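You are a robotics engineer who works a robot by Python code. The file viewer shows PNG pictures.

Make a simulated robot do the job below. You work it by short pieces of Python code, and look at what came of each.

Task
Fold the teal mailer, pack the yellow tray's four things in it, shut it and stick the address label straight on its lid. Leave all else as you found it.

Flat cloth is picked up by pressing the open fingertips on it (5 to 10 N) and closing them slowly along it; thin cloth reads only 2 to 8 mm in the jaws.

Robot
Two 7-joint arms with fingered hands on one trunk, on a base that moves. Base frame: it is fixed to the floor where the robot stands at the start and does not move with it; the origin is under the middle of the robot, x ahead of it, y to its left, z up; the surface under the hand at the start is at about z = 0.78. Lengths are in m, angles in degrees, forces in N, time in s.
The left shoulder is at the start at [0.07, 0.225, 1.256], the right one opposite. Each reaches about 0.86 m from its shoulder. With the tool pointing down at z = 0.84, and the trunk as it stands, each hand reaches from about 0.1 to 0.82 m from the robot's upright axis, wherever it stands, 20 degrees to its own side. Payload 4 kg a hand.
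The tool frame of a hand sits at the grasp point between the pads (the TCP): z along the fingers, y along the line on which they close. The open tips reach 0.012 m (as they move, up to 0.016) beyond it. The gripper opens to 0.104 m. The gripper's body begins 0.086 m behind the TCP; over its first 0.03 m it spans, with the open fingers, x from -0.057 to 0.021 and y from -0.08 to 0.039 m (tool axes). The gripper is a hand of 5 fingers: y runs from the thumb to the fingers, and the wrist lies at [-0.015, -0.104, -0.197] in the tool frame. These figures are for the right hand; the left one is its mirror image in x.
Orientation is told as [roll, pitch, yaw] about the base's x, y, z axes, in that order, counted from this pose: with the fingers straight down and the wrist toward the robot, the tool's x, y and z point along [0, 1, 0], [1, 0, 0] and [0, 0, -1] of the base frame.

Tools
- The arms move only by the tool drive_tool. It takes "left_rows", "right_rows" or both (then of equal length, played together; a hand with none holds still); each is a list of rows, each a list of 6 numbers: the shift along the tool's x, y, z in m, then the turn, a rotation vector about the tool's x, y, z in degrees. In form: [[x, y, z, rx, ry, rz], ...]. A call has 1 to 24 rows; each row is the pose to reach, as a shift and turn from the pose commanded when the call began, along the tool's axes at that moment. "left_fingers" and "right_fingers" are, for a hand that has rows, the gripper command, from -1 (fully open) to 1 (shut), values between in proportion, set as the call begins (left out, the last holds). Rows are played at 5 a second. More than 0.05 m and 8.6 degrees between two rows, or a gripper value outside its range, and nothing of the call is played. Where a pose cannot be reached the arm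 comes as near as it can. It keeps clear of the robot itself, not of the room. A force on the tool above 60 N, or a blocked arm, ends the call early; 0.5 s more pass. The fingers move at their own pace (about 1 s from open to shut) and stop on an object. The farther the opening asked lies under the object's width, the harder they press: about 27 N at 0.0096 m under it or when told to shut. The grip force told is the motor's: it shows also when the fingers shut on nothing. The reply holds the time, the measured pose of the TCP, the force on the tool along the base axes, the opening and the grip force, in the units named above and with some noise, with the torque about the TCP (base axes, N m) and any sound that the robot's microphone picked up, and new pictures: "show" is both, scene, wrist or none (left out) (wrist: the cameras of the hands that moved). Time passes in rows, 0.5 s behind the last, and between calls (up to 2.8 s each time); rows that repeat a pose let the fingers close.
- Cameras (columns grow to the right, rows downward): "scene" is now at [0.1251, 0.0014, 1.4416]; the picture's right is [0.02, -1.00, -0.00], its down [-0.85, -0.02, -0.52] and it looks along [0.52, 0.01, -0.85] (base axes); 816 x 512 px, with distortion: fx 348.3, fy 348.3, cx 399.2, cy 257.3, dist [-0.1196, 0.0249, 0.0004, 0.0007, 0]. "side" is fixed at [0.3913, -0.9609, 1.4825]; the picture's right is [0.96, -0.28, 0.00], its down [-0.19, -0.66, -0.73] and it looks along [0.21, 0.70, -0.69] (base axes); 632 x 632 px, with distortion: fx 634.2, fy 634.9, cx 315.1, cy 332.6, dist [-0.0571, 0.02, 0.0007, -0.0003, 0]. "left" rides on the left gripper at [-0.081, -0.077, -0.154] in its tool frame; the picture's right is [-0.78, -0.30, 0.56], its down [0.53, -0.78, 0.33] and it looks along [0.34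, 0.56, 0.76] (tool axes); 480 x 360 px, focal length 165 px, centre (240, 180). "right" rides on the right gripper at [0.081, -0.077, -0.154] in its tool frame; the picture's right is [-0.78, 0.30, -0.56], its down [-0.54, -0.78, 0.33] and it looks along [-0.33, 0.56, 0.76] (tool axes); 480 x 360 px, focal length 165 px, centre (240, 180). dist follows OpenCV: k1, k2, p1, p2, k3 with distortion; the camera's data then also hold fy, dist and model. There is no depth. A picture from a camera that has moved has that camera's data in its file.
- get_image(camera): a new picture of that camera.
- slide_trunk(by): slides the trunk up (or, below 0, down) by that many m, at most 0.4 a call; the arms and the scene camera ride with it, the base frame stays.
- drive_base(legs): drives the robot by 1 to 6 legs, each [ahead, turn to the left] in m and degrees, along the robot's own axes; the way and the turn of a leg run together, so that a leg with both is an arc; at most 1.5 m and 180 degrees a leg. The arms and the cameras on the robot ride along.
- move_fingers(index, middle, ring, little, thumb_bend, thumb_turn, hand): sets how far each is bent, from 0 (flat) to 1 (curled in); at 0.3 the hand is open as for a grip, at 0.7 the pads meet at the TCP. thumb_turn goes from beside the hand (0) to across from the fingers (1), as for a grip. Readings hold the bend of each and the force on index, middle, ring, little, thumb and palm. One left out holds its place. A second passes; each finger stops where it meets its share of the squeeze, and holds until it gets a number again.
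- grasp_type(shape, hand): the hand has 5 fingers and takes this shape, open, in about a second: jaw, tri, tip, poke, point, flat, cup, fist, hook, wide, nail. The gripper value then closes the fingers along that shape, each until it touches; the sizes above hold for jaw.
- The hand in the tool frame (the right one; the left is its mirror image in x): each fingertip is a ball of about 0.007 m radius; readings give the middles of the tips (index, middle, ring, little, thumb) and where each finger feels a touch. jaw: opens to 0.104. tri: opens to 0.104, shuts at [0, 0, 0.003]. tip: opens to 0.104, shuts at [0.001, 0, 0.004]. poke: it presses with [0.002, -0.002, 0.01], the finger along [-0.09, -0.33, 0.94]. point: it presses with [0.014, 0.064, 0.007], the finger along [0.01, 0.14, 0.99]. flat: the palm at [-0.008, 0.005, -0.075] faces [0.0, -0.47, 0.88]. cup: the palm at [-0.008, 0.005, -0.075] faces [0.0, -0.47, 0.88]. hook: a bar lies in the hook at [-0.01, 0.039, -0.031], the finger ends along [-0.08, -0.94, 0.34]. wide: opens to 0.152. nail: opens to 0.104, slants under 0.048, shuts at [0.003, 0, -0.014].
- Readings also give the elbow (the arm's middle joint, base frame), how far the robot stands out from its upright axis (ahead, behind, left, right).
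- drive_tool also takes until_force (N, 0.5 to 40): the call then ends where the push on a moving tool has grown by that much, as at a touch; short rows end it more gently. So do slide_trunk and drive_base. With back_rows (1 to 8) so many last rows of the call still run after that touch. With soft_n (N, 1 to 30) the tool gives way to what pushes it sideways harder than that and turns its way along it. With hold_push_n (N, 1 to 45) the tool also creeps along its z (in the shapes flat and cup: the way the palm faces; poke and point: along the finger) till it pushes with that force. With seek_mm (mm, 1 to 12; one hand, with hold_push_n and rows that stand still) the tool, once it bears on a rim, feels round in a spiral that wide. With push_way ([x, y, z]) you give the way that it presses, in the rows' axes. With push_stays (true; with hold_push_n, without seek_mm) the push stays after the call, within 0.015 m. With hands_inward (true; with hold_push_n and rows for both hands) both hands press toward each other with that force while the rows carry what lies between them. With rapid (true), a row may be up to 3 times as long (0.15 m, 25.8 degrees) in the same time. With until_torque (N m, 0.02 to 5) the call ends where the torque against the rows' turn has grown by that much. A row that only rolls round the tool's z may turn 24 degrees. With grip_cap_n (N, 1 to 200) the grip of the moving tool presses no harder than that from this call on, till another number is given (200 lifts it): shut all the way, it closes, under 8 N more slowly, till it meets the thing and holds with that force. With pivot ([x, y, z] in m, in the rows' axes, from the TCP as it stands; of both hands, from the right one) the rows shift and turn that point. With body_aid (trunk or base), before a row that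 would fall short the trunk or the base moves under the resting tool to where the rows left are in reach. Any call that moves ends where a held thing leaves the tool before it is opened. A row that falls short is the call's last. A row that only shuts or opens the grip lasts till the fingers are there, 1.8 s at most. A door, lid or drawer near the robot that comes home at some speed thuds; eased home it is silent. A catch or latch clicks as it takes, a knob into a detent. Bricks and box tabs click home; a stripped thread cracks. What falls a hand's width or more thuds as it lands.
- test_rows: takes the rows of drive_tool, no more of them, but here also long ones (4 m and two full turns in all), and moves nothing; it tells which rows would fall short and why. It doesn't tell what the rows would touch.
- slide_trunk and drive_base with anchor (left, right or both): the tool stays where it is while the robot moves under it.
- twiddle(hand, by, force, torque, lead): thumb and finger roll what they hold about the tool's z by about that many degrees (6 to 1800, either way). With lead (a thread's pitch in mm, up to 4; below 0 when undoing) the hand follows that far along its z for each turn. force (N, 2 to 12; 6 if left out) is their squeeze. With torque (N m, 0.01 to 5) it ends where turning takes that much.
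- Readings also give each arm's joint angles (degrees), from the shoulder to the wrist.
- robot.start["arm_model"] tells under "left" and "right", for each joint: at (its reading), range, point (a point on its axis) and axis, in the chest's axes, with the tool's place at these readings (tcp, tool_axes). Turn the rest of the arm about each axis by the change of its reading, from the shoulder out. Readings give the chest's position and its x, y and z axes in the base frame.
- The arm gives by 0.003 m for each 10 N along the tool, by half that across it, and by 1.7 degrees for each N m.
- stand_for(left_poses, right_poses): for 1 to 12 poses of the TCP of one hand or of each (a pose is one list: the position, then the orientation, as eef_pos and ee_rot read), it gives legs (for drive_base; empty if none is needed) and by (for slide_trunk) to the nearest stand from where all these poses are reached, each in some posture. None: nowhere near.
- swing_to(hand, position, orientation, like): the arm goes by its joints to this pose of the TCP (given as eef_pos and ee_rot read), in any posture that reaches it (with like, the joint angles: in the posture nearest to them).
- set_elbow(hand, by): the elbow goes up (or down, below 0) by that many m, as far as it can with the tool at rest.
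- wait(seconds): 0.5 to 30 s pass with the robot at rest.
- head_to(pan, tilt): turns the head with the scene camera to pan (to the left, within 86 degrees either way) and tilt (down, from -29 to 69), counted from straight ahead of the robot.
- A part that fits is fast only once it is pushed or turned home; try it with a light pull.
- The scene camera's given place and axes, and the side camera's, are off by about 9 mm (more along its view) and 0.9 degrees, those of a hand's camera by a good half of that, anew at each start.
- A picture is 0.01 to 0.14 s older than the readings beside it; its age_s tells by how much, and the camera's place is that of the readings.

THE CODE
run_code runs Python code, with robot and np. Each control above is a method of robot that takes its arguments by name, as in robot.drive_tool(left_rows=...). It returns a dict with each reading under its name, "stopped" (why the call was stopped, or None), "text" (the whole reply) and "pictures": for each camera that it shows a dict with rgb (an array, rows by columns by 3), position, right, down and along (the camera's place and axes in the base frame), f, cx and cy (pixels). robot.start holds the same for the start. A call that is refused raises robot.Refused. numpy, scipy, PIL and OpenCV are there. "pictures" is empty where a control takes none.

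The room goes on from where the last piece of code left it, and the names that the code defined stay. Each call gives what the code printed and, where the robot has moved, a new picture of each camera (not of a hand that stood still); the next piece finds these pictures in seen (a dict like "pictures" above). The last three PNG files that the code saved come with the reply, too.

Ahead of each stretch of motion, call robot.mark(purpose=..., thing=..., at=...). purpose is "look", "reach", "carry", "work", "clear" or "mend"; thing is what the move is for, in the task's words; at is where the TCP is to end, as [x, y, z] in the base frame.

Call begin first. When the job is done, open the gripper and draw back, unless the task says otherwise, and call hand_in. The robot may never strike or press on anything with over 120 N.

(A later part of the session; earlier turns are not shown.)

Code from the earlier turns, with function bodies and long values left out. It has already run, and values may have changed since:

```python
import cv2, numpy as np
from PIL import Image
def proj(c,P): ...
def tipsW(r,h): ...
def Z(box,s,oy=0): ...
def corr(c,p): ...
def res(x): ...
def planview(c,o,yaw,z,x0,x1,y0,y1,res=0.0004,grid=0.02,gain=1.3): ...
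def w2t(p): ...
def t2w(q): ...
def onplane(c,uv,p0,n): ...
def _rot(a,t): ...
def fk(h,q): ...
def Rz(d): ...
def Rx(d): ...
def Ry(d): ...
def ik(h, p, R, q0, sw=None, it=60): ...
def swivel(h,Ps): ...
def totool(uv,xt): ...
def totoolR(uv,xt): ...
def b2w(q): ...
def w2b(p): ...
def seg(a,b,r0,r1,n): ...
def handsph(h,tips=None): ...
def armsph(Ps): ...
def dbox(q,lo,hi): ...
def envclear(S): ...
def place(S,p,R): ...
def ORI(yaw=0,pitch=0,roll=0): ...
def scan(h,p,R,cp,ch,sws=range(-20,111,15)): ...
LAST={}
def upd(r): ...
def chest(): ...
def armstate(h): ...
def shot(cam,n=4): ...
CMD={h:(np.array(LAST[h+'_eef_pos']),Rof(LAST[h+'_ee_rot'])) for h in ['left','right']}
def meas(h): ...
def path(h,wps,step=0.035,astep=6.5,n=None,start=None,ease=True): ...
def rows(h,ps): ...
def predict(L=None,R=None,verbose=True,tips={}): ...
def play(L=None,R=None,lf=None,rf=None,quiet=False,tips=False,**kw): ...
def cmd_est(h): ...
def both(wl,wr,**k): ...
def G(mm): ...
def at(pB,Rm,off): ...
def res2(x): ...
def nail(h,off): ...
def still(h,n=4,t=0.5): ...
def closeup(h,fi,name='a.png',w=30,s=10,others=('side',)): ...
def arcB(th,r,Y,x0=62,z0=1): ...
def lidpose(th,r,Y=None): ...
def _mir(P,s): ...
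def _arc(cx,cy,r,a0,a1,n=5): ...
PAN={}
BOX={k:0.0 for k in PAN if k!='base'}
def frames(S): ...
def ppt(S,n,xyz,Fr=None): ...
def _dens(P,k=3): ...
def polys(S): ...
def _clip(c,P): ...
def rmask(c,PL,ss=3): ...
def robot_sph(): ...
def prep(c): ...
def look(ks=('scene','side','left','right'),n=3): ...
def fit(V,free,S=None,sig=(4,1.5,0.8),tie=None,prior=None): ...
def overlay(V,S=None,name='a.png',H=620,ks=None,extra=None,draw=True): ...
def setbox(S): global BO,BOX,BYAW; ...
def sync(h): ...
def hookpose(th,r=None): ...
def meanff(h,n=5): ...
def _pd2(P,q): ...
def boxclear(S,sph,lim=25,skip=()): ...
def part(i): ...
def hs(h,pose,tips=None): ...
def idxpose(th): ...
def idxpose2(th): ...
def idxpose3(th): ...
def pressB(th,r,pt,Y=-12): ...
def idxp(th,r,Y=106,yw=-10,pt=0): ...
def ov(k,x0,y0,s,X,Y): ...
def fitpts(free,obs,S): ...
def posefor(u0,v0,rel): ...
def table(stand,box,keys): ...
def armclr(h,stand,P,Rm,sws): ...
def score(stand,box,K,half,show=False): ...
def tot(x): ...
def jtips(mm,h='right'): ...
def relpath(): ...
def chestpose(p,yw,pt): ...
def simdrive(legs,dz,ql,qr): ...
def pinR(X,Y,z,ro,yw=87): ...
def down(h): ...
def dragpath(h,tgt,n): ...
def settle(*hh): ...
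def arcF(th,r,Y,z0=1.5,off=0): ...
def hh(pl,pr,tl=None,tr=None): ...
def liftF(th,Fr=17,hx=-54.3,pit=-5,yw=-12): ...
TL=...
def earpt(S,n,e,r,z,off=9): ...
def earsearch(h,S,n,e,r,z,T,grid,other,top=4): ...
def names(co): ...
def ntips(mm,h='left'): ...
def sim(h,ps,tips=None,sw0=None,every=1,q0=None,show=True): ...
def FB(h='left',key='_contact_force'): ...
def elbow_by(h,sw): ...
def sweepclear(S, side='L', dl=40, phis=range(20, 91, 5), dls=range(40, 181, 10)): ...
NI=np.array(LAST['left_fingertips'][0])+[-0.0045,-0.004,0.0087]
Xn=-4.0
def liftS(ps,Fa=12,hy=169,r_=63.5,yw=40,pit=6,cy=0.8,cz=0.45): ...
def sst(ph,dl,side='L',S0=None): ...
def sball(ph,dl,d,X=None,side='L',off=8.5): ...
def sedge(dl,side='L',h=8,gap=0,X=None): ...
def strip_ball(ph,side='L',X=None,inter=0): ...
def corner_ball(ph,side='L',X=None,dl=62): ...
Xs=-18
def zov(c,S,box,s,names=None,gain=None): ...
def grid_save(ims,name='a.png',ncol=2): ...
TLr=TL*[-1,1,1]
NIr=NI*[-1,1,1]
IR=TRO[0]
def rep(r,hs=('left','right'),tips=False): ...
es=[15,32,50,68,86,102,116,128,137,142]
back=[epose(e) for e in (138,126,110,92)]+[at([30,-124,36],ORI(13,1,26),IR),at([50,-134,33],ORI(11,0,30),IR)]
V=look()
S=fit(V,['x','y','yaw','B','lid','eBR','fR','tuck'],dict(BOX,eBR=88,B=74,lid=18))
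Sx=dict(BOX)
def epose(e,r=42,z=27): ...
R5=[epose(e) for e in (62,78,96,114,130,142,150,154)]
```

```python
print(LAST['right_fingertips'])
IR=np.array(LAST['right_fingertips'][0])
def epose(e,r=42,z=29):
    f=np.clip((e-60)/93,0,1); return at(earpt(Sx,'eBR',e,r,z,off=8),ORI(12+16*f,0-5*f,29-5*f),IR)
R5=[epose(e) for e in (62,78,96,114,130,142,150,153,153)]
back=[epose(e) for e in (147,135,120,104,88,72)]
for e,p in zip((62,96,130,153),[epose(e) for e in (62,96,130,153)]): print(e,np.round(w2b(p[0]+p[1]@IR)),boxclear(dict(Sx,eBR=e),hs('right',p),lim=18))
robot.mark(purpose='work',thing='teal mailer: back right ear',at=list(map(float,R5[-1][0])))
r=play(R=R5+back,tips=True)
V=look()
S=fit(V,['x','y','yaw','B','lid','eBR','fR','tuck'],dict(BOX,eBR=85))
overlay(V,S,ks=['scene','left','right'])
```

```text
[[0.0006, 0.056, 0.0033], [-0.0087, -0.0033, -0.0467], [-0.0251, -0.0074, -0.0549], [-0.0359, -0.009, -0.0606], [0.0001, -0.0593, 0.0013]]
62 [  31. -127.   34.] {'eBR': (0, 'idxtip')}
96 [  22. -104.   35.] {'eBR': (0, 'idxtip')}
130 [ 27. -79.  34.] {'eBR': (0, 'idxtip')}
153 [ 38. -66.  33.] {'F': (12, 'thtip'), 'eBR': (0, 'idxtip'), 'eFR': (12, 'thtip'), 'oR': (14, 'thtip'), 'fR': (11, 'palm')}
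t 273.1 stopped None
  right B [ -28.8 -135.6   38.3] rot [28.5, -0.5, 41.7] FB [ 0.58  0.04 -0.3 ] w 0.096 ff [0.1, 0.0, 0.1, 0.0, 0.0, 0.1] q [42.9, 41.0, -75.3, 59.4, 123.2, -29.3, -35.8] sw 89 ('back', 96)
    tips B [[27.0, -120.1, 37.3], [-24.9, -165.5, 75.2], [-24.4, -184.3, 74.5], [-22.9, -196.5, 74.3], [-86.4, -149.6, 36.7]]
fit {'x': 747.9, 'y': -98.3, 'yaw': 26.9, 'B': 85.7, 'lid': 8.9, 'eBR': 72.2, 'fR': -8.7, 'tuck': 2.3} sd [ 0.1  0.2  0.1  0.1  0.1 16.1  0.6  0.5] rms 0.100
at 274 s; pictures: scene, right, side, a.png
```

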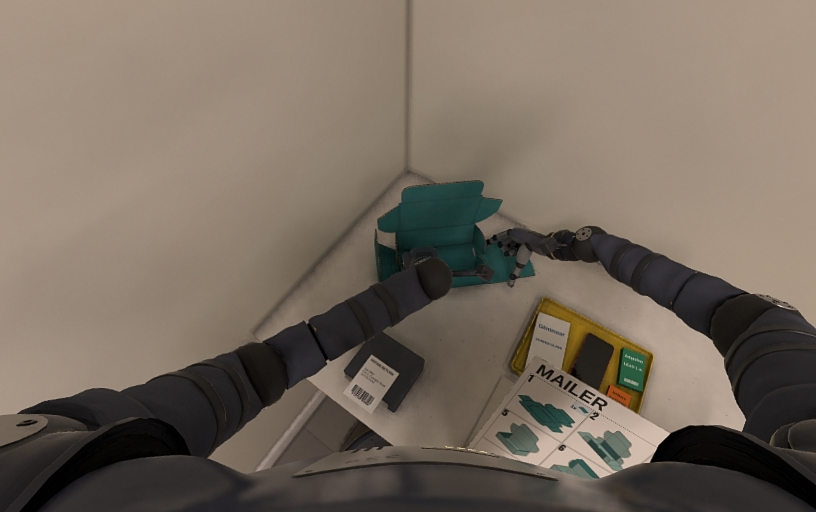

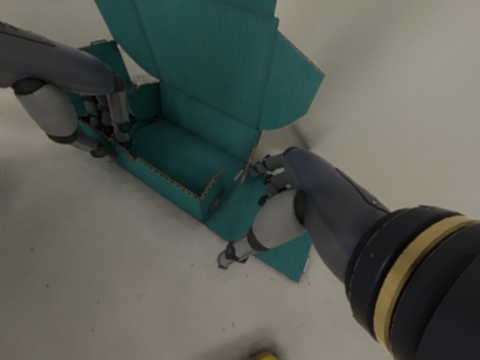

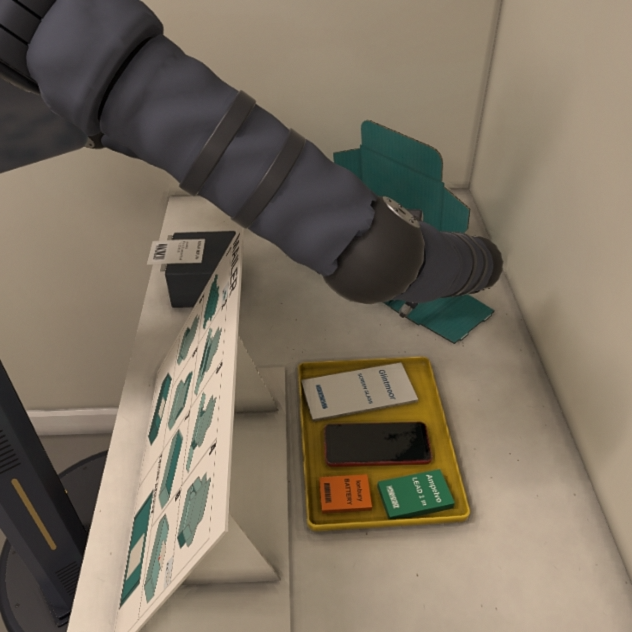

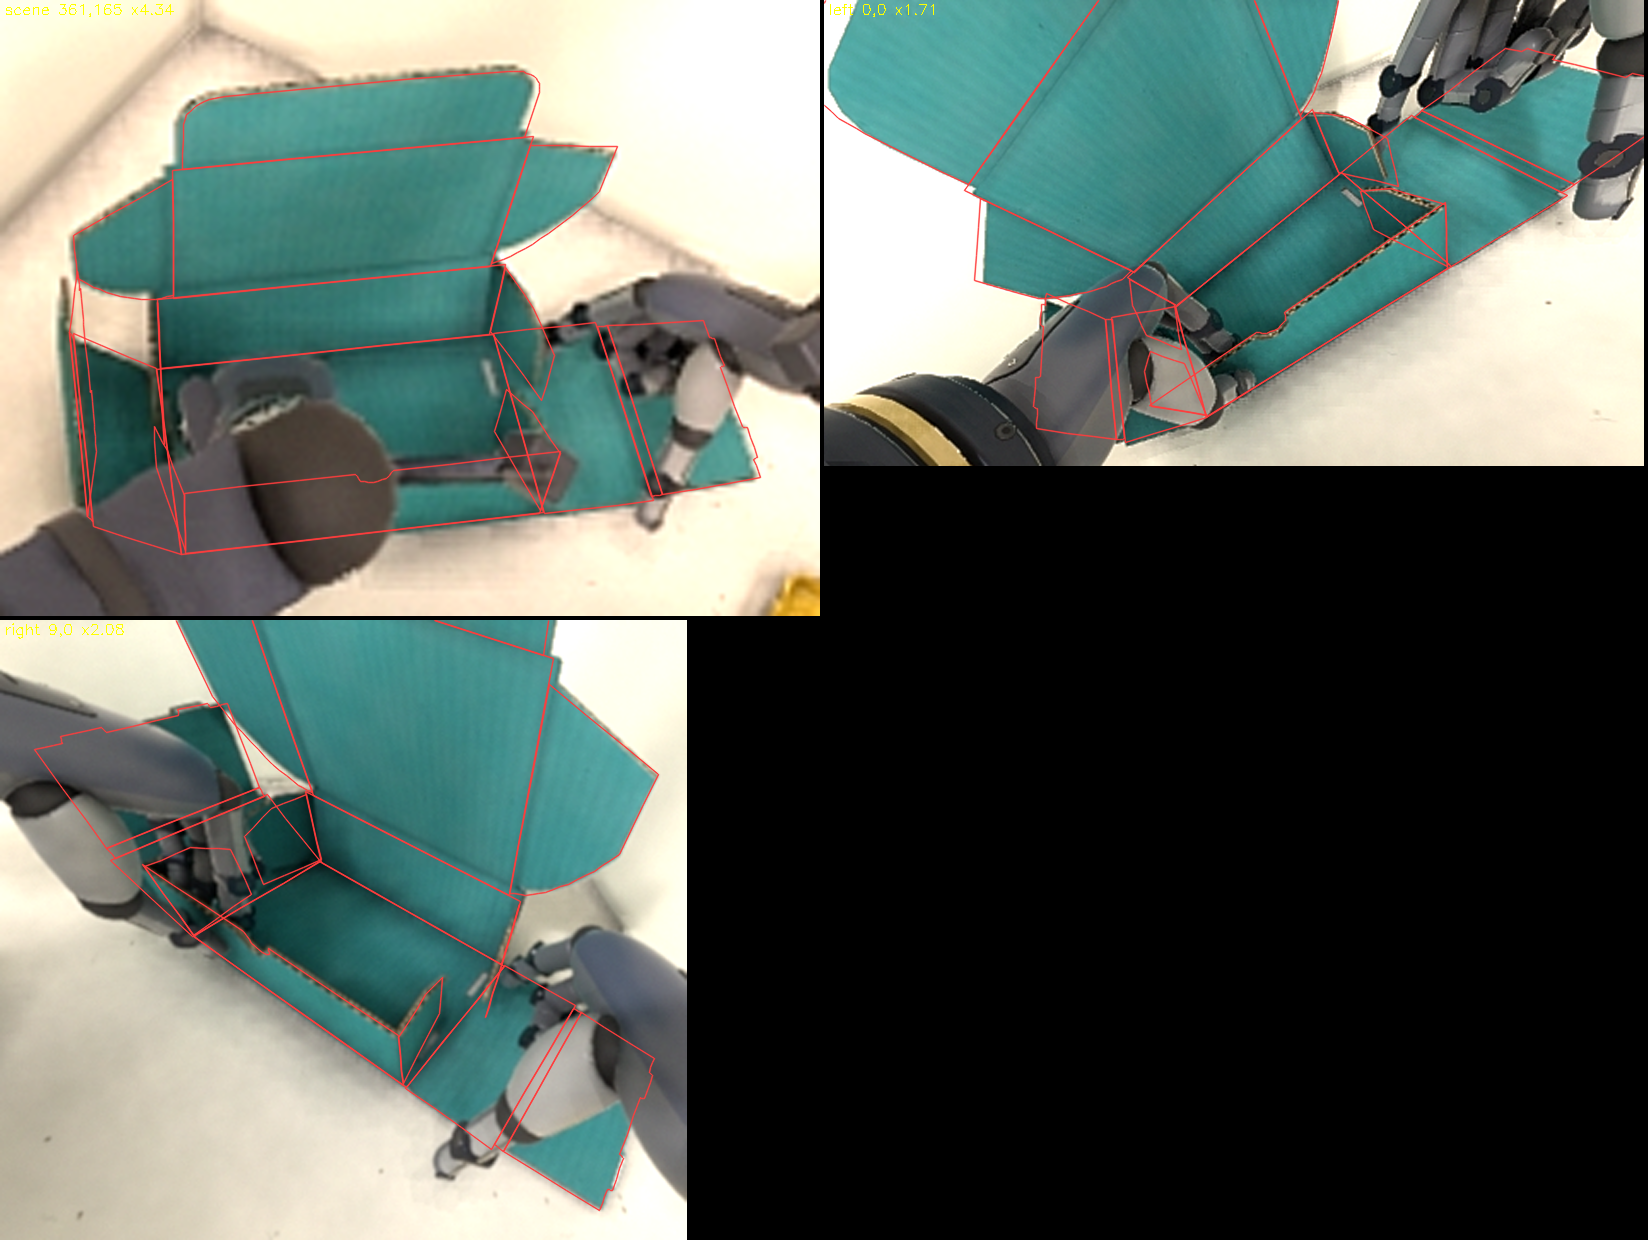

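```python
S=fit(V,['x','y','yaw','B','lid','fR','tuck'],dict(BOX,eBR=79,B=82,lid=13,fR=-5),sig=(2,1.0,0.8,0.8))
S2=fit(V,['x','y','yaw','B','lid','fR','tuck','oL','fL'],S,sig=(1.5,0.8,0.8))
ims=[]
for k,w in (('left',36),('right',36),('scene',24)):
    c=V[k]; u,v=proj(c,ppt(S,'eBR',[90,-135]))[0].astype(int)
    im=zov(c,None,(u-w,v-w,u+w,v+w),540/(2*w))
    for e,col in ((72,(255,0,0)),(80,(255,255,0)),(88,(0,128,255))):
        P=ppt(dict(S,eBR=e),'eBR',PAN['eBR'][3]); cv2.polylines(im,[np.round((proj(c,P)-[u-w,v-w]+0.5)*540/(2*w)).astype(np.int32)],True,col,1,cv2.LINE_AA)
    ims.append(np.vstack([im,zov(c,None,(u-w,v-w,u+w,v+w),540/(2*w))]))
Image.fromarray(np.hstack(ims)).save('b.png')
overlay(V,S2)
```

```text
fit {'x': 746.7, 'y': -98.7, 'yaw': 27.4, 'B': 80.9, 'lid': 14.6, 'fR': -3.2, 'tuck': 2.3} sd [0.1 0.2 0.1 0.1 0.1 0.6 0.5] rms 0.083
fit {'x': 747.1, 'y': -98.4, 'yaw': 27.2, 'B': 80.9, 'lid': 14.8, 'fR': -3.7, 'tuck': 2.4, 'oL': 40.1, 'fL': 16.9} sd [0.1 0.2 0.1 0.1 0.1 0.6 0.5 0.8 0.6] rms 0.083
at 274 s; pictures: b.png, a.png
```

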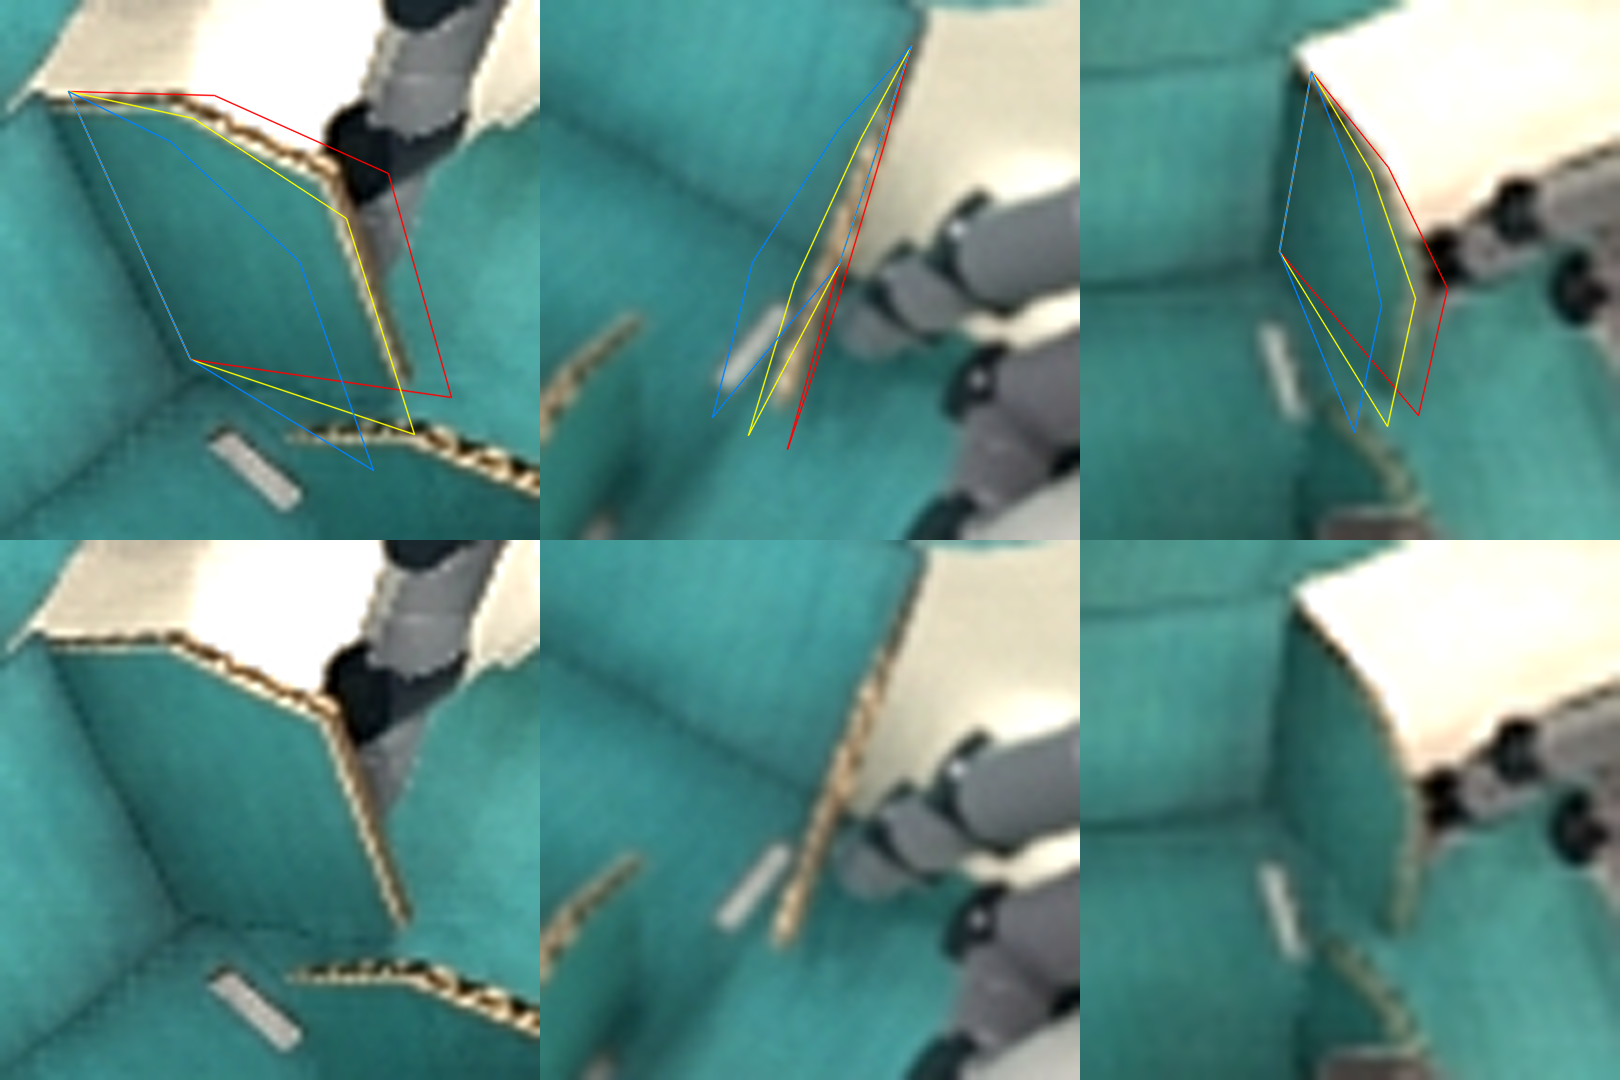

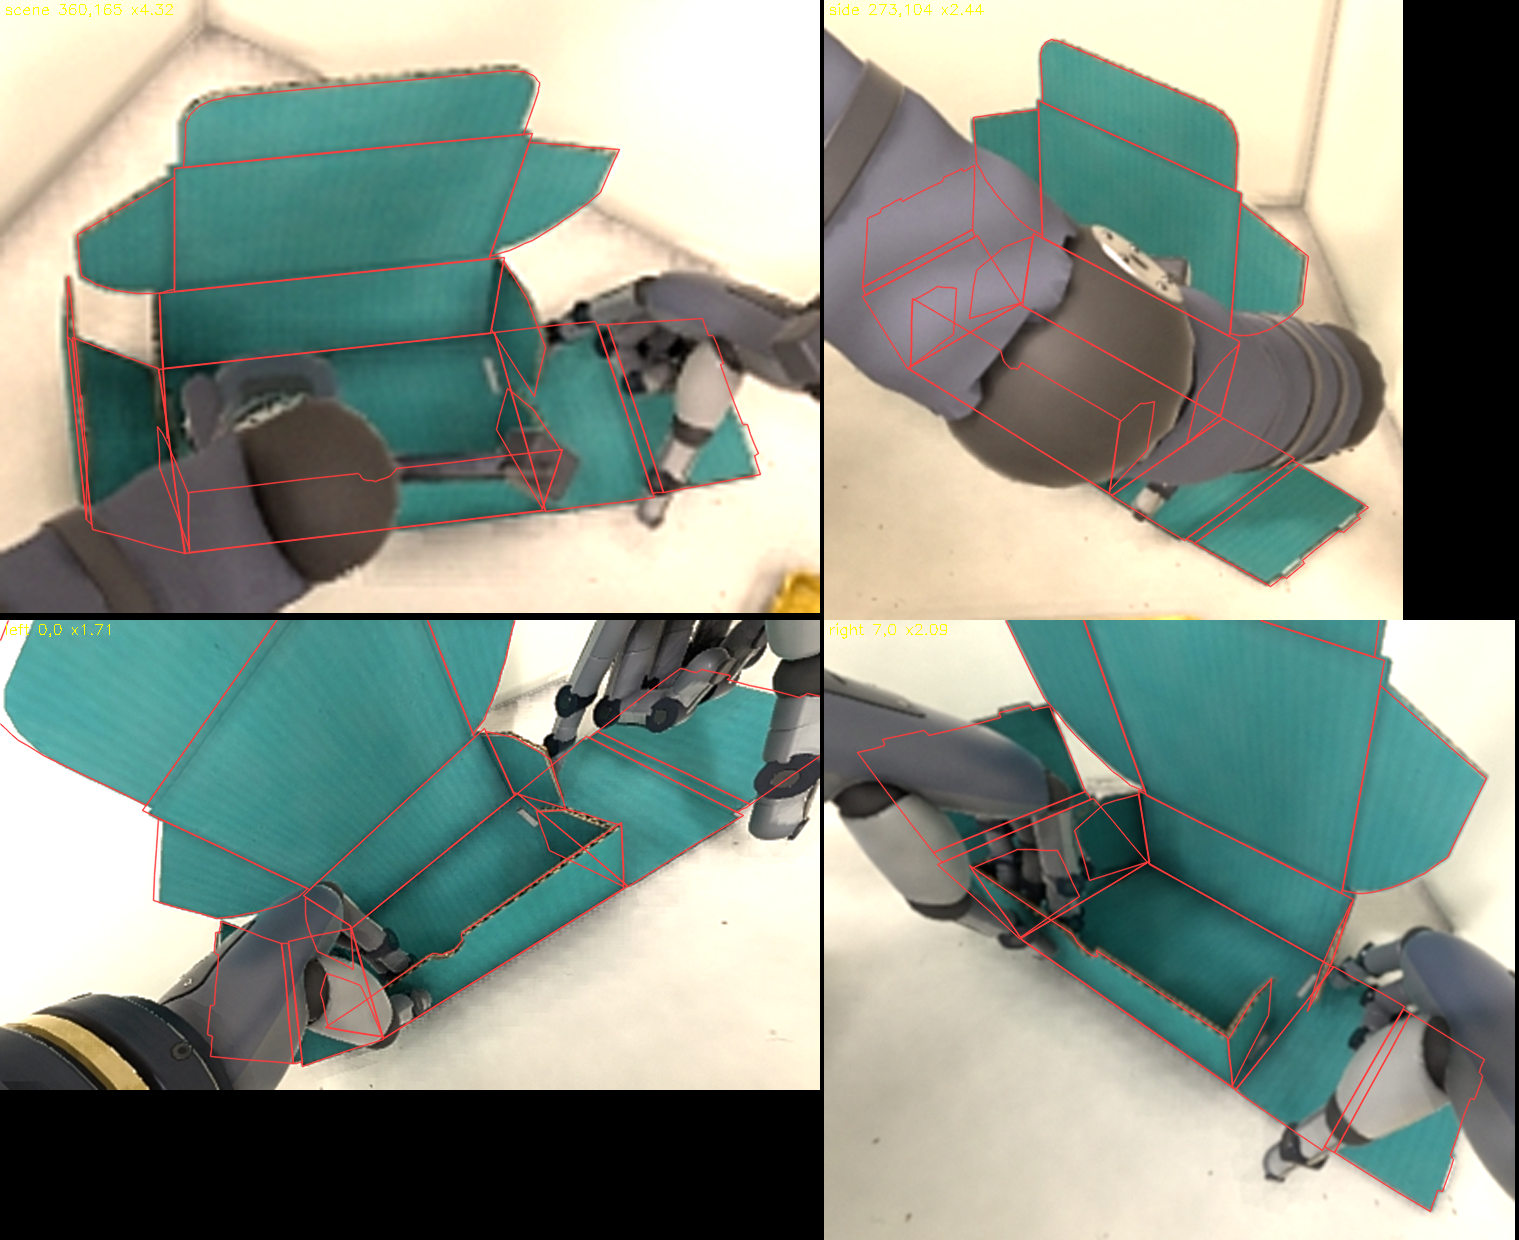

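```python
setbox(dict(S2,eBR=77,x=746.5,y=-98.6,yaw=27.3))
RQ=ORI(11,-2,36)
w=[at([42,-130,34],ORI(12,-1,33),IR),at([66,-130,32],RQ,IR),at([82,-117,31],RQ,IR),at([82,-99,31],RQ,IR)]
Ra=path('right',w,step=0.016,ease=False)
Rb=[at([x,-96,32],RQ,IR) for x in (76,72,69.5,69)]
Rc2=[at([x,y,32],RQ,IR) for x,y in ((71,-96),(74,-97),(78,-104),(80,-120))]
for p in Ra: print(np.round(w2b(p[0]+p[1]@IR)),boxclear(BOX,hs('right',p),lim=14),{k:int(v*1000) for k,v in envclear(hs('right',p)).items() if v<0.04})
for p,b in zip(Rb,(84,88,91,92)): print(np.round(w2b(p[0]+p[1]@IR)),boxclear(dict(BOX,B=b),hs('right',p),lim=14))
_=sim('right',Ra+Rb,every=3)
print(NI,NIr,Xs,Xn)
print(TL,TLr)
```

```text
[  41. -130.   34.] {} {}
[  58. -132.   33.] {} {}
[  72. -127.   32.] {} {'back': 35}
[  83. -115.   31.] {'fR': (6, 'idx')} {'back': 34}
[ 82. -99.  31.] {'B': (7, 'idx'), 'eBR': (7, 'idx'), 'fR': (-6, 'idx')} {}
[ 76. -96.  32.] {'B': (3, 'idx'), 'lid': (12, 'idx'), 'eBR': (3, 'idx'), 'fR': (-7, 'idx')}
[ 72. -96.  32.] {'B': (2, 'idx'), 'lid': (13, 'idx'), 'eBR': (2, 'idx'), 'fR': (-9, 'idx')}
[ 70. -96.  32.] {'B': (2, 'idx'), 'lid': (13, 'idx'), 'eBR': (2, 'idx'), 'eFR': (14, 'thtip'), 'fR': (-9, 'idx')}
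[ 69. -96.  32.] {'B': (2, 'idx'), 'lid': (13, 'idx'), 'eBR': (2, 'idx'), 'eFR': (14, 'thtip'), 'fR': (-10, 'idx')}
   0 [ -13. -144.   36.] e0.000 q [42, 37, -70, 50, 129, -35, -42] sw84 arm ('back', 75) hand ('back', 56)
   3 [  28. -128.   31.] e0.000 q [45, 25, -65, 29, 133, -44, -51] sw76 arm ('back', 52) hand ('back', 34)
   6 [  17. -109.   32.] e0.000 q [43, 29, -67, 40, 131, -38, -45] sw78 arm ('back', 73) hand ('back', 55)
   8 [  14. -109.   32.] e0.000 q [43, 29, -67, 41, 131, -37, -45] sw78 arm ('back', 75) hand ('back', 57)
[-0.0066  0.0201 -0.0049] [ 0.0066  0.0201 -0.0049] -18 -4.0
[[-0.0017  0.0249 -0.0127]
 [ 0.0092 -0.0041 -0.0478]
 [ 0.0243 -0.0069 -0.0551]
 [ 0.0359 -0.008  -0.0625]
 [-0.0004 -0.0264 -0.0151]] [[ 0.0017  0.0249 -0.0127]
 [-0.0092 -0.0041 -0.0478]
 [-0.0243 -0.0069 -0.0551]
 [-0.0359 -0.008  -0.0625]
 [ 0.0004 -0.0264 -0.0151]]
at 274 s; pictures: none, as the robot has not moved
```

```python
res=[]
for yw in (0,11,22):
  for pt in (-10,-2,6):
    for rl in (36,44,52):
      for z in (22,30):
        Q=ORI(yw,pt,rl); m=[]
        for x,y,b in ((81,-100,81),(69,-96,92)):
            p=at([x,y,z],Q,IR); sp=hs('right',p); c=boxclear(dict(BOX,B=b),sp,lim=99,skip=('B','eBR'))
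            k=min(c,key=lambda n:c[n][0]); e=min(envclear(sp).values())*1000
            o=sim('right',[p],show=False)[0]
            m.append((c[k][0],k,c[k][1],int(e),int((sp[:,2]-sp[:,3]).min()*1000-780),round(o[0],3),int(o[1][3]),int(o[1][5]),int(o[1][4])))
        res.append((min(m[0][0],m[1][0]),yw,pt,rl,z,m))
res.sort(key=lambda a:-a[0])
for a in res[:16]: print(a)
```

```text
(17, 22, 6, 52, 30, [(17, 'fR', 'idx', -17, 20, np.float64(0.059), 22, -66, 133), (18, 'oR', 'lit', -5, 20, np.float64(0.049), 22, -65, 133)])
(13, 22, -2, 52, 30, [(16, 'oR', 'thtip', -9, 15, np.float64(0.063), 22, -66, 136), (13, 'oR', 'lit', 1, 15, np.float64(0.053), 22, -66, 136)])
(12, 11, -2, 52, 30, [(13, 'oR', 'lit', 33, 15, np.float64(0.029), 22, -57, 136), (12, 'fR', 'idx', 45, 15, np.float64(0.019), 22, -57, 137)])
(12, 11, 6, 52, 30, [(13, 'fR', 'idx', 23, 20, np.float64(0.026), 22, -57, 133), (12, 'fR', 'idx', 35, 20, np.float64(0.016), 22, -57, 134)])
(10, 11, 6, 52, 22, [(10, 'oR', 'lit', 23, 12, np.float64(0.031), 22, -57, 133), (10, 'oR', 'lit', 35, 12, np.float64(0.021), 22, -57, 134)])
(10, 22, 6, 44, 22, [(10, 'fR', 'idx', -2, 15, np.float64(0.044), 22, -60, 129), (12, 'fR', 'palm', 8, 15, np.float64(0.033), 22, -60, 129)])
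(10, 22, 6, 52, 22, [(14, 'oR', 'lit', -17, 12, np.float64(0.063), 22, -65, 133), (10, 'oR', 'lit', -5, 12, np.float64(0.053), 22, -65, 133)])
(9, 22, -2, 44, 22, [(9, 'oR', 'thtip', 5, 11, np.float64(0.045), 22, -60, 132), (9, 'oR', 'thtip', 17, 11, np.float64(0.035), 22, -60, 132)])
(7, 22, -2, 44, 30, [(7, 'fR', 'idx', 5, 19, np.float64(0.041), 22, -60, 132), (7, 'fR', 'idx', 17, 19, np.float64(0.03), 22, -60, 132)])
(7, 22, 6, 44, 30, [(7, 'fR', 'idx', -2, 23, np.float64(0.039), 22, -61, 129), (9, 'fR', 'palm', 8, 23, np.float64(0.028), 22, -61, 129)])
(6, 11, -2, 44, 22, [(9, 'oR', 'thtip', 41, 11, np.float64(0.012), 21, -51, 132), (6, 'fR', 'idx', 53, 11, np.float64(0.0), 10, -55, 138)])
(6, 11, 6, 44, 22, [(6, 'fR', 'idx', 36, 15, np.float64(0.011), 19, -53, 129), (6, 'fR', 'idx', 47, 15, np.float64(0.0), 14, -54, 134)])
(5, 11, -2, 52, 22, [(5, 'oR', 'lit', 33, 7, np.float64(0.034), 22, -57, 136), (5, 'oR', 'lit', 45, 7, np.float64(0.025), 22, -57, 137)])
(5, 22, -2, 52, 22, [(8, 'oR', 'thtip', -9, 7, np.float64(0.068), 22, -65, 136), (5, 'oR', 'lit', 1, 7, np.float64(0.058), 22, -65, 136)])
(2, 11, 6, 44, 30, [(2, 'fR', 'idx', 36, 23, np.float64(0.004), 3, -59, 134), (3, 'fR', 'palm', 47, 23, np.float64(0.0), 23, -51, 133)])
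(1, 11, -10, 44, 30, [(1, 'oR', 'thtip', 44, 3, np.float64(0.012), 21, -52, 135), (1, 'oR', 'thtip', 55, 3, np.float64(0.0), 7, -58, 141)])
at 274 s; pictures: none, as the robot has not moved
```

```python
def cornerB(b,z,ang,gap=0):
    c=w2b(ppt(dict(BOX,B=b),'B',[61.5+z,-100,0])[0]); t=np.radians(ang); return c+(8.7+gap)*np.array([np.cos(t),-np.sin(t),0])
res=[]
for yw in (0,6,12):
  for pt in (-10,-5,0):
    for rl in (34,39,44):
      for z in (24,30):
        Q=ORI(yw,pt,rl); m=[]
        for b,gap in ((81,4),(89,0)):
            p=at(cornerB(b,z,35,gap),Q,IR); sp=hs('right',p); c=boxclear(dict(BOX,B=b),sp,lim=99,skip=('B','eBR'))
            k=min(c,key=lambda n:c[n][0]); e=min(envclear(sp).values())*1000
            o=sim('right',[p],show=False)[0]
            m.append((c[k][0],k,c[k][1],int(e),int((sp[:,2]-sp[:,3]).min()*1000-780),round(float(o[0]),3),int(o[1][3]),int(o[1][5]),int(o[1][4])))
        if max(m[0][5],m[1][5])<0.001: res.append((min(m[0][0],m[1][0]),yw,pt,rl,z,m))
res.sort(key=lambda a:-a[0])
for a in res[:12]: print(a)
print(cornerB(81,30,35,4),cornerB(89,30,35))
```

```text
(10, 6, 0, 44, 24, [(13, 'fR', 'idx', 47, 18, 0.0, 26, -45, 137), (10, 'fR', 'idx', 54, 18, 0.0, 31, -43, 137)])
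(8, 6, -5, 44, 30, [(10, 'fR', 'idx', 48, 14, 0.0, 27, -45, 139), (8, 'fR', 'idx', 55, 14, 0.0, 33, -42, 139)])
(6, 6, -5, 39, 24, [(6, 'oR', 'thtip', 52, 8, 0.0, 36, -37, 135), (6, 'oR', 'thtip', 58, 8, 0.0, 39, -35, 135)])
(6, 6, -5, 44, 24, [(6, 'oR', 'thtip', 49, 8, 0.0, 24, -46, 139), (6, 'oR', 'thtip', 55, 8, 0.0, 29, -44, 139)])
(6, 6, 0, 44, 30, [(9, 'fR', 'idx', 46, 24, 0.0, 29, -44, 136), (6, 'fR', 'idx', 53, 24, 0.0, 34, -42, 136)])
(6, 12, -5, 39, 24, [(6, 'oR', 'thtip', 43, 8, 0.0, 19, -49, 136), (6, 'oR', 'thtip', 49, 8, 0.0, 26, -47, 136)])
(4, 6, 0, 39, 24, [(8, 'fR', 'idx', 49, 18, 0.0, 37, -37, 133), (4, 'fR', 'idx', 56, 18, 0.0, 40, -35, 132)])
(4, 12, 0, 39, 24, [(7, 'fR', 'idx', 41, 18, 0.0, 21, -49, 133), (4, 'fR', 'idx', 47, 18, 0.0, 28, -46, 133)])
(3, 6, -5, 34, 24, [(6, 'oR', 'thtip', 55, 8, 0.0, 44, -29, 131), (3, 'fR', 'idx', 61, 8, 0.0, 47, -28, 130)])
(3, 6, -5, 39, 30, [(6, 'fR', 'idx', 51, 14, 0.0, 38, -36, 135), (3, 'fR', 'idx', 58, 14, 0.0, 42, -34, 135)])
(3, 12, -5, 39, 30, [(6, 'fR', 'idx', 42, 14, 0.0, 23, -48, 136), (3, 'fR', 'idx', 49, 14, 0.0, 30, -45, 135)])
(2, 6, -10, 34, 30, [(2, 'oR', 'thtip', 57, 4, 0.0, 44, -29, 134), (2, 'oR', 'thtip', 64, 4, 0.0, 48, -27, 133)])
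[  76.59626491 -107.28442074   31.13065022] [  69.15019498 -104.990115     31.49543085]
at 274 s; pictures: none, as the robot has not moved
```

```python
RQ=ORI(6,-3,43)
w=[at([44,-125,33],ORI(10,-2,35),IR),at([66,-123,30],ORI(7,-3,41),IR),at([78,-113,30],RQ,IR),at(cornerB(81,29,35,2),RQ,IR)]
Ra=path('right',w,step=0.014,ease=False)
Rb=[at(cornerB(b,29,35,g),RQ,IR) for b,g in ((84,0),(88,-1),(90,-1.5),(90,-1.5),(87,0),(83,0),(81,3))]+[at([72,-120,32],ORI(5,-2,40),IR)]
for p in Ra: print(np.round(w2b(p[0]+p[1]@IR)),boxclear(BOX,hs('right',p),lim=12))
robot.mark(purpose='work',thing='teal mailer: back wall',at=list(map(float,Rb[2][0])))
r=play(R=Ra+Rb,tips=True)
V=look()
S=fit(V,['x','y','yaw','B','lid','fR','tuck'],dict(BOX,B=83),sig=(3,1.5,0.8,0.8))
overlay(V,S)
```

```text
[  40. -124.   33.] {'eBR': (11, 'idxtip')}
[  52. -125.   32.] {}
[  65. -123.   30.] {}
[  75. -116.   30.] {}
[  75. -106.   30.] {'B': (5, 'idxtip'), 'eBR': (5, 'idxtip'), 'fR': (9, 'idx')}
t 277.3 stopped None
  right B [  13.8 -125.2   33.3] rot [40.2, -1.8, 32.1] FB [-0.13  0.18 -0.3 ] w 0.1027 ff [0.0, 0.0, 0.1, 0.1, 0.0, 0.1] q [39.8, 30.7, -62.3, 41.7, 132.1, -36.6, -42.9] sw 76 ('back', 75)
    tips B [[71.3, -117.8, 33.2], [12.7, -162.2, 63.2], [10.2, -180.3, 58.8], [9.7, -192.3, 56.1], [-45.3, -129.2, 30.5]]
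fit {'x': 746.8, 'y': -97.7, 'yaw': 27.3, 'B': 83.5, 'lid': 16.7, 'fR': -1.1, 'tuck': 0.0} sd [0.1 0.1 0.  0.1 0.1 0.5 0.5] rms 0.077
at 277 s; pictures: scene, right, side, a.png
```

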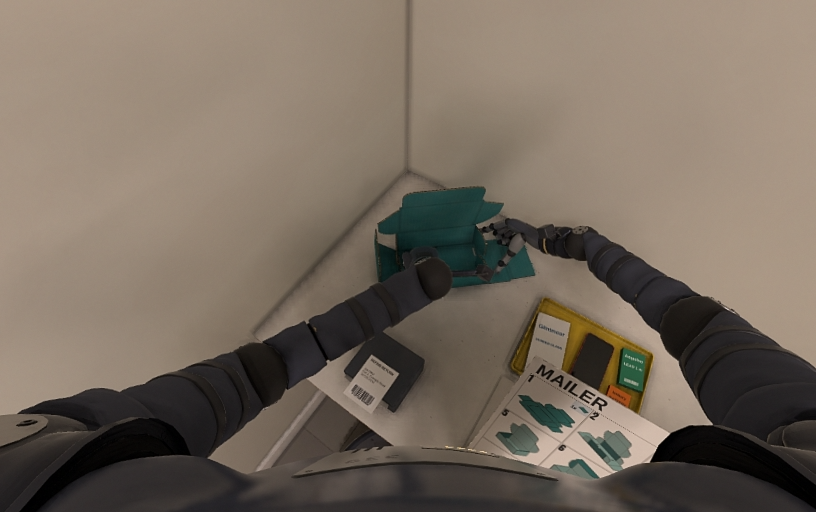

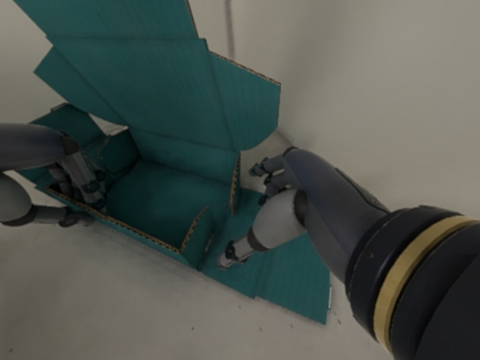

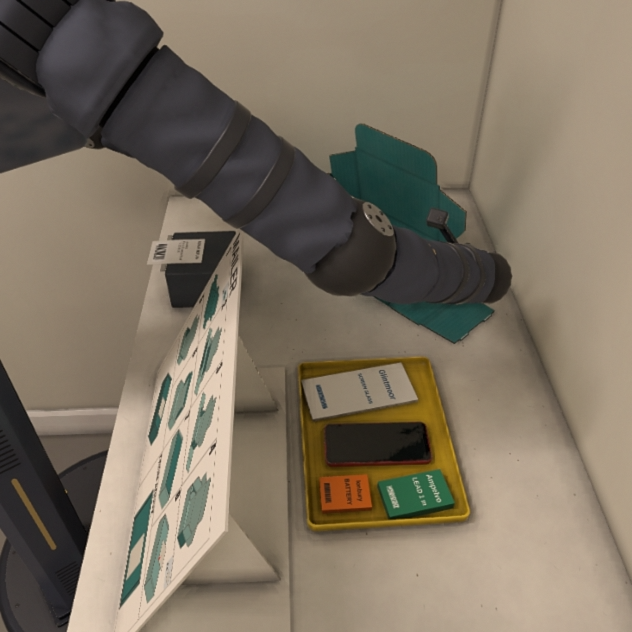

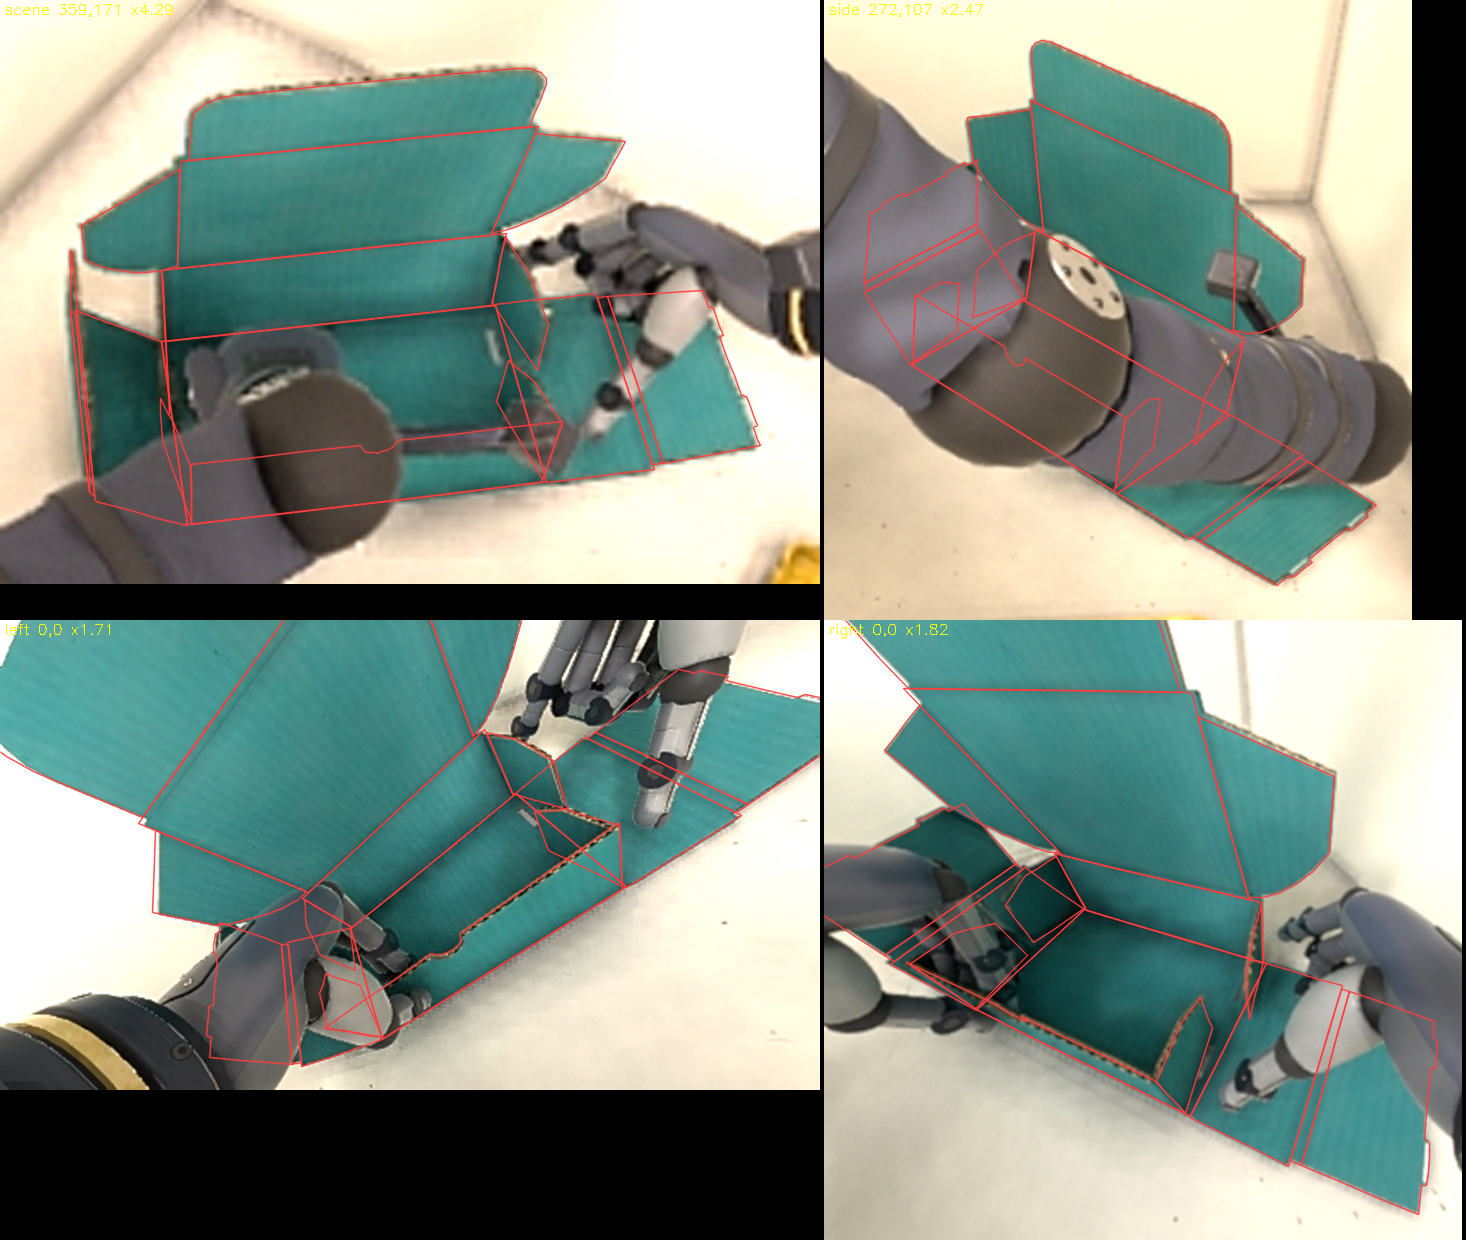

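```python
setbox(dict(S,eBR=77))
for dl in (35,50,62): print(dl,sweepclear(BOX,'R',dl))
def gap(S,side,ph,d):
    return sweepclear(S,side,d,phis=[ph],dls=[])[0]
for ph,d in ((40,50),(50,55),(60,58),(70,60),(80,62),(88,62),(90,70),(90,80),(90,90),(90,100)): print(ph,d,gap(BOX,'R',ph,d))
# precise look at F
for Fv in (88,90,92,94):
    T_=dict(BOX,F=Fv); print(Fv,[np.round(proj(V[k],ppt(T_,'F',[-124,-100]))[0],1) for k in ('left','right')])
ims=[]
for k,w in (('left',30),('right',30)):
    c=V[k]; u,v=proj(c,ppt(BOX,'F',[-95,-100]))[0].astype(int); s=800/(2*w)
    im=zov(c,None,(u-w,v-w,u+w,v+w),s)
    for e,col in ((88,(255,0,0)),(92,(255,255,0))):
        P=ppt(dict(BOX,F=e),'F',[(-124,-40),(-124,-100),(-61.5,-100),(-61.5,-40)]); cv2.polylines(im,[np.round((proj(c,P)-[u-w,v-w]+0.5)*s).astype(np.int32)],False,col,1,cv2.LINE_AA)
    ims.append(im)
Image.fromarray(np.hstack(ims)).save('b.png')
```

```text
35 (0, 75, 35)
50 (1, 70, 50)
62 (2, 65, 62)
40 50 99
50 55 3
60 58 2
70 60 2
80 62 4
88 62 4
90 70 6
90 80 7
90 90 7
90 100 7
88 [array([367.6, 121.7]), array([176.6, 258.3])]
90 [array([365.4, 120.1]), array([178.1, 255.7])]
92 [array([363.2, 118.7]), array([179.7, 253.1])]
94 [array([361.1, 117.3]), array([181.3, 250.7])]
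at 277 s; pictures: b.png
```

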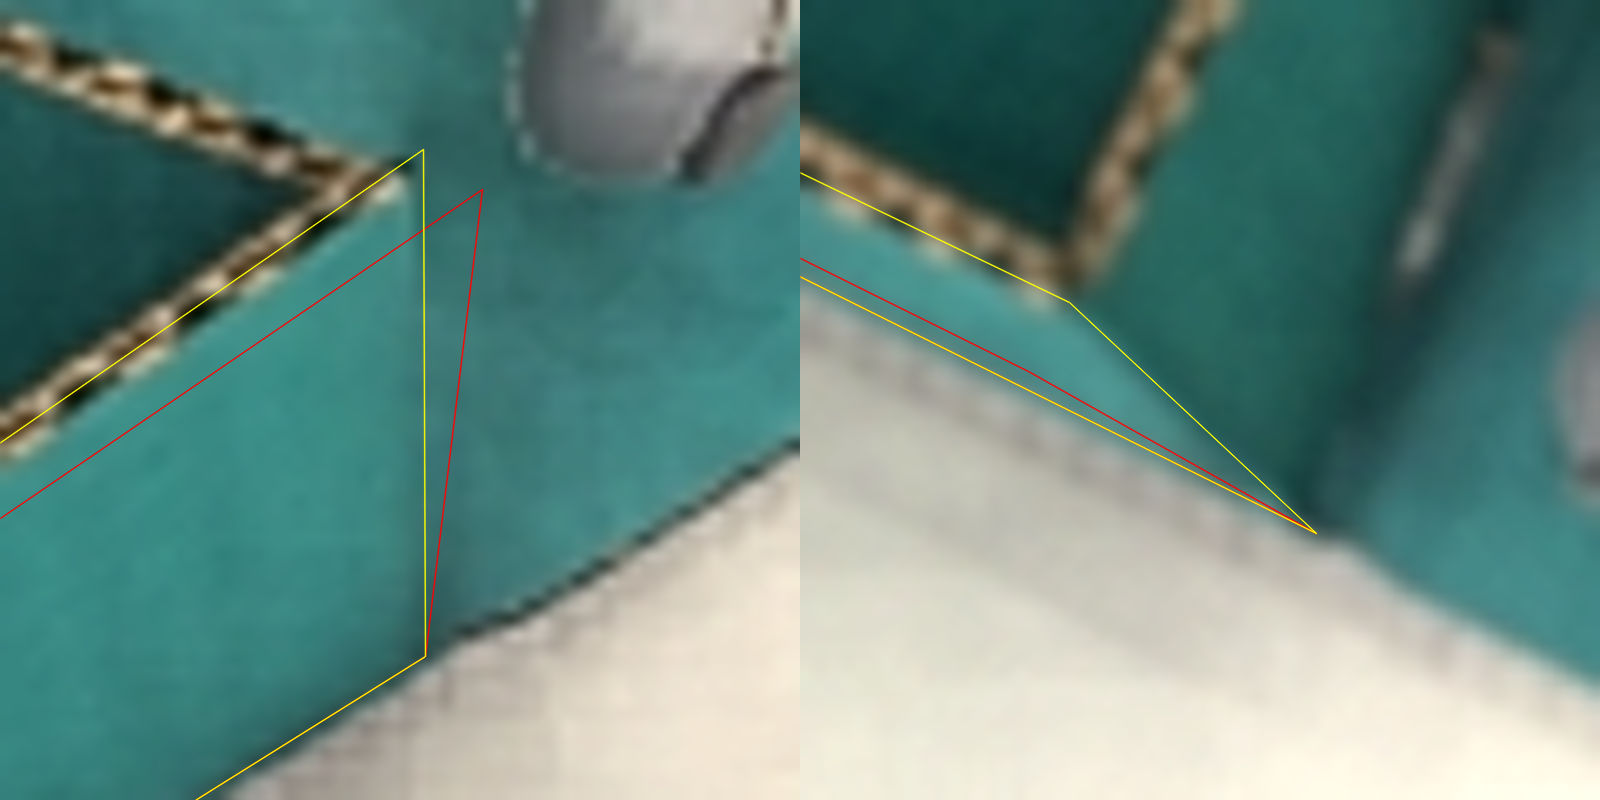

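```python
XnR=-12
def liftR(ps,Fa=12,hy=169,r_=63.5,yw=-40,pit=6,cy=0.8,cz=0.45,dy=0,dz=0):
    t=np.radians(ps); Ft=min(3,ps/4)
    Fy=-Fa*np.cos(t)-Ft*np.sin(t); Fz=-Fa*np.sin(t)+Ft*np.cos(t)
    return at([XnR,-(hy+dy+r_*np.cos(t)+cy*Fy),dz-1.3+min(ps,10)*0.08+r_*np.sin(t)+cz*Fz],ORI(yw,pit,0),NIr)
QN=ORI(-40,6,0)
pre=at([XnR,-240,5],QN,NIr)
mid=(b2w([0,-175,36]),ORI(-12,2,24))
Ra=path('right',[mid,(pre[0]+[0,0,0.014],ORI(-37,6,3)),pre],step=0.03)
o=sim('right',Ra,TLr,every=1)
for p in Ra: print(boxclear(BOX,hs('right',p,TLr),lim=12),hh(CMD['left'],p,None,TLr))
Rl=[liftR(a) for a in (0,20,40,60,75,86)]
o2=sim('right',Rl,TLr,q0=o[-1][1])
for a,p in zip((0,20,40,60,75,86),Rl): print(a,boxclear(sst(0,a,'R'),hs('right',p,TLr),lim=15),hh(CMD['left'],p,None,TLr))
```

```text
0 [  13. -137.   34.] e0.000 q [40, 34, -66, 47, 129, -31, -37] sw80 arm ('back', 80) hand ('back', 44)
   1 [  11. -147.   35.] e0.000 q [42, 37, -72, 53, 125, -23, -27] sw85 arm ('back', 88) hand ('back', 44)
   2 [   7. -157.   36.] e0.000 q [47, 41, -83, 59, 119, -15, -12] sw95 arm ('back', 98) hand ('back', 44)
   3 [   3. -168.   36.] e0.000 q [61, 42, -111, 64, 111, -2, 14] sw116 arm ('back', 109) hand ('back', 44)
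   4 [  -3. -180.   36.] e0.000 q [78, 33, -147, 69, 133, 13, 19] sw145 arm ('back', 120) hand ('back', 46)
   5 [ -11. -195.   34.] e0.012 q [80, 33, -147, 72, 164, 14, -9] sw144 arm ('back', 127) hand ('back', 47)
   6 [ -19. -210.   31.] e0.137 q [86, 29, -147, 77, 164, 20, -10] sw141 arm ('back', 140) hand ('back', 45)
   7 [ -26. -222.   27.] e0.215 q [88, 28, -147, 82, 164, 27, -17] sw140 arm ('back', 160) hand ('back', 41)
   8 [ -30. -229.   22.] e0.252 q [87, 28, -147, 84, 164, 33, -27] sw139 arm ('board', 173) hand ('back', 39)
   9 [ -32. -232.   17.] e0.274 q [84, 28, -147, 83, 164, 37, -37] sw140 arm ('board', 158) hand ('back', 38)
   10 [ -32. -232.    2.] e0.274 q [56, 40, -100, 80, 164, 55, -78] sw99 arm ('board', 134) hand ('back', 37)
{} (111, 'cam', 'cam')
{} (107, 'cam', 'cam')
{} (101, 'cam', 'cam')
{} (96, 'cam', 'cam')
{} (91, 'cam', 'cam')
{} (91, 'cam', 'cam')
{} (92, 'cam', 'cam')
{} (93, 'cam', 'cam')
{} (94, 'cam', 'cam')
{} (96, 'cam', 'cam')
{'iR': (10, 'thtip')} (96, 'cam', 'wrist')
   0 [ -32. -215.   -4.] e0.000 q [16, 1, 5, 68, 164, 58, -148] sw0 arm ('board', -48) hand ('back', 49)
   1 [ -32. -211.   18.] e0.000 q [16, 1, 5, 73, 164, 62, -150] sw-1 arm ('board', -53) hand ('back', 51)
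   2 [ -32. -201.   35.] e0.000 q [15, 0, 5, 77, 163, 65, -150] sw-2 arm ('board', -48) hand ('back', 58)
   3 [ -32. -186.   48.] e0.000 q [15, -2, 4, 80, 162, 68, -149] sw-3 arm ('board', -41) hand ('back', 68)
   4 [ -32. -173.   53.] e0.000 q [14, -3, 3, 82, 161, 69, -149] sw-4 arm ('board', -42) hand ('back', 77)
   5 [ -32. -162.   55.] e0.000 q [14, -4, 2, 82, 160, 70, -148] sw-5 arm ('board', -46) hand ('back', 84)
0 {'iR': (-4, 'idxtip')} (79, 'cam', 'wrist')
20 {'iR': (-2, 'idxtip')} (77, 'cam', 'wrist')
40 {'iR': (-4, 'idxtip')} (72, 'cam', 'wrist')
60 {'iR': (-7, 'idxtip')} (64, 'cam', 'wrist')
75 {'iR': (-7, 'idxtip')} (56, 'cam', 'wrist')
86 {'iR': (-6, 'idxtip')} (48, 'cam', 'wrist')
at 277 s; pictures: none, as the robot has not moved
```

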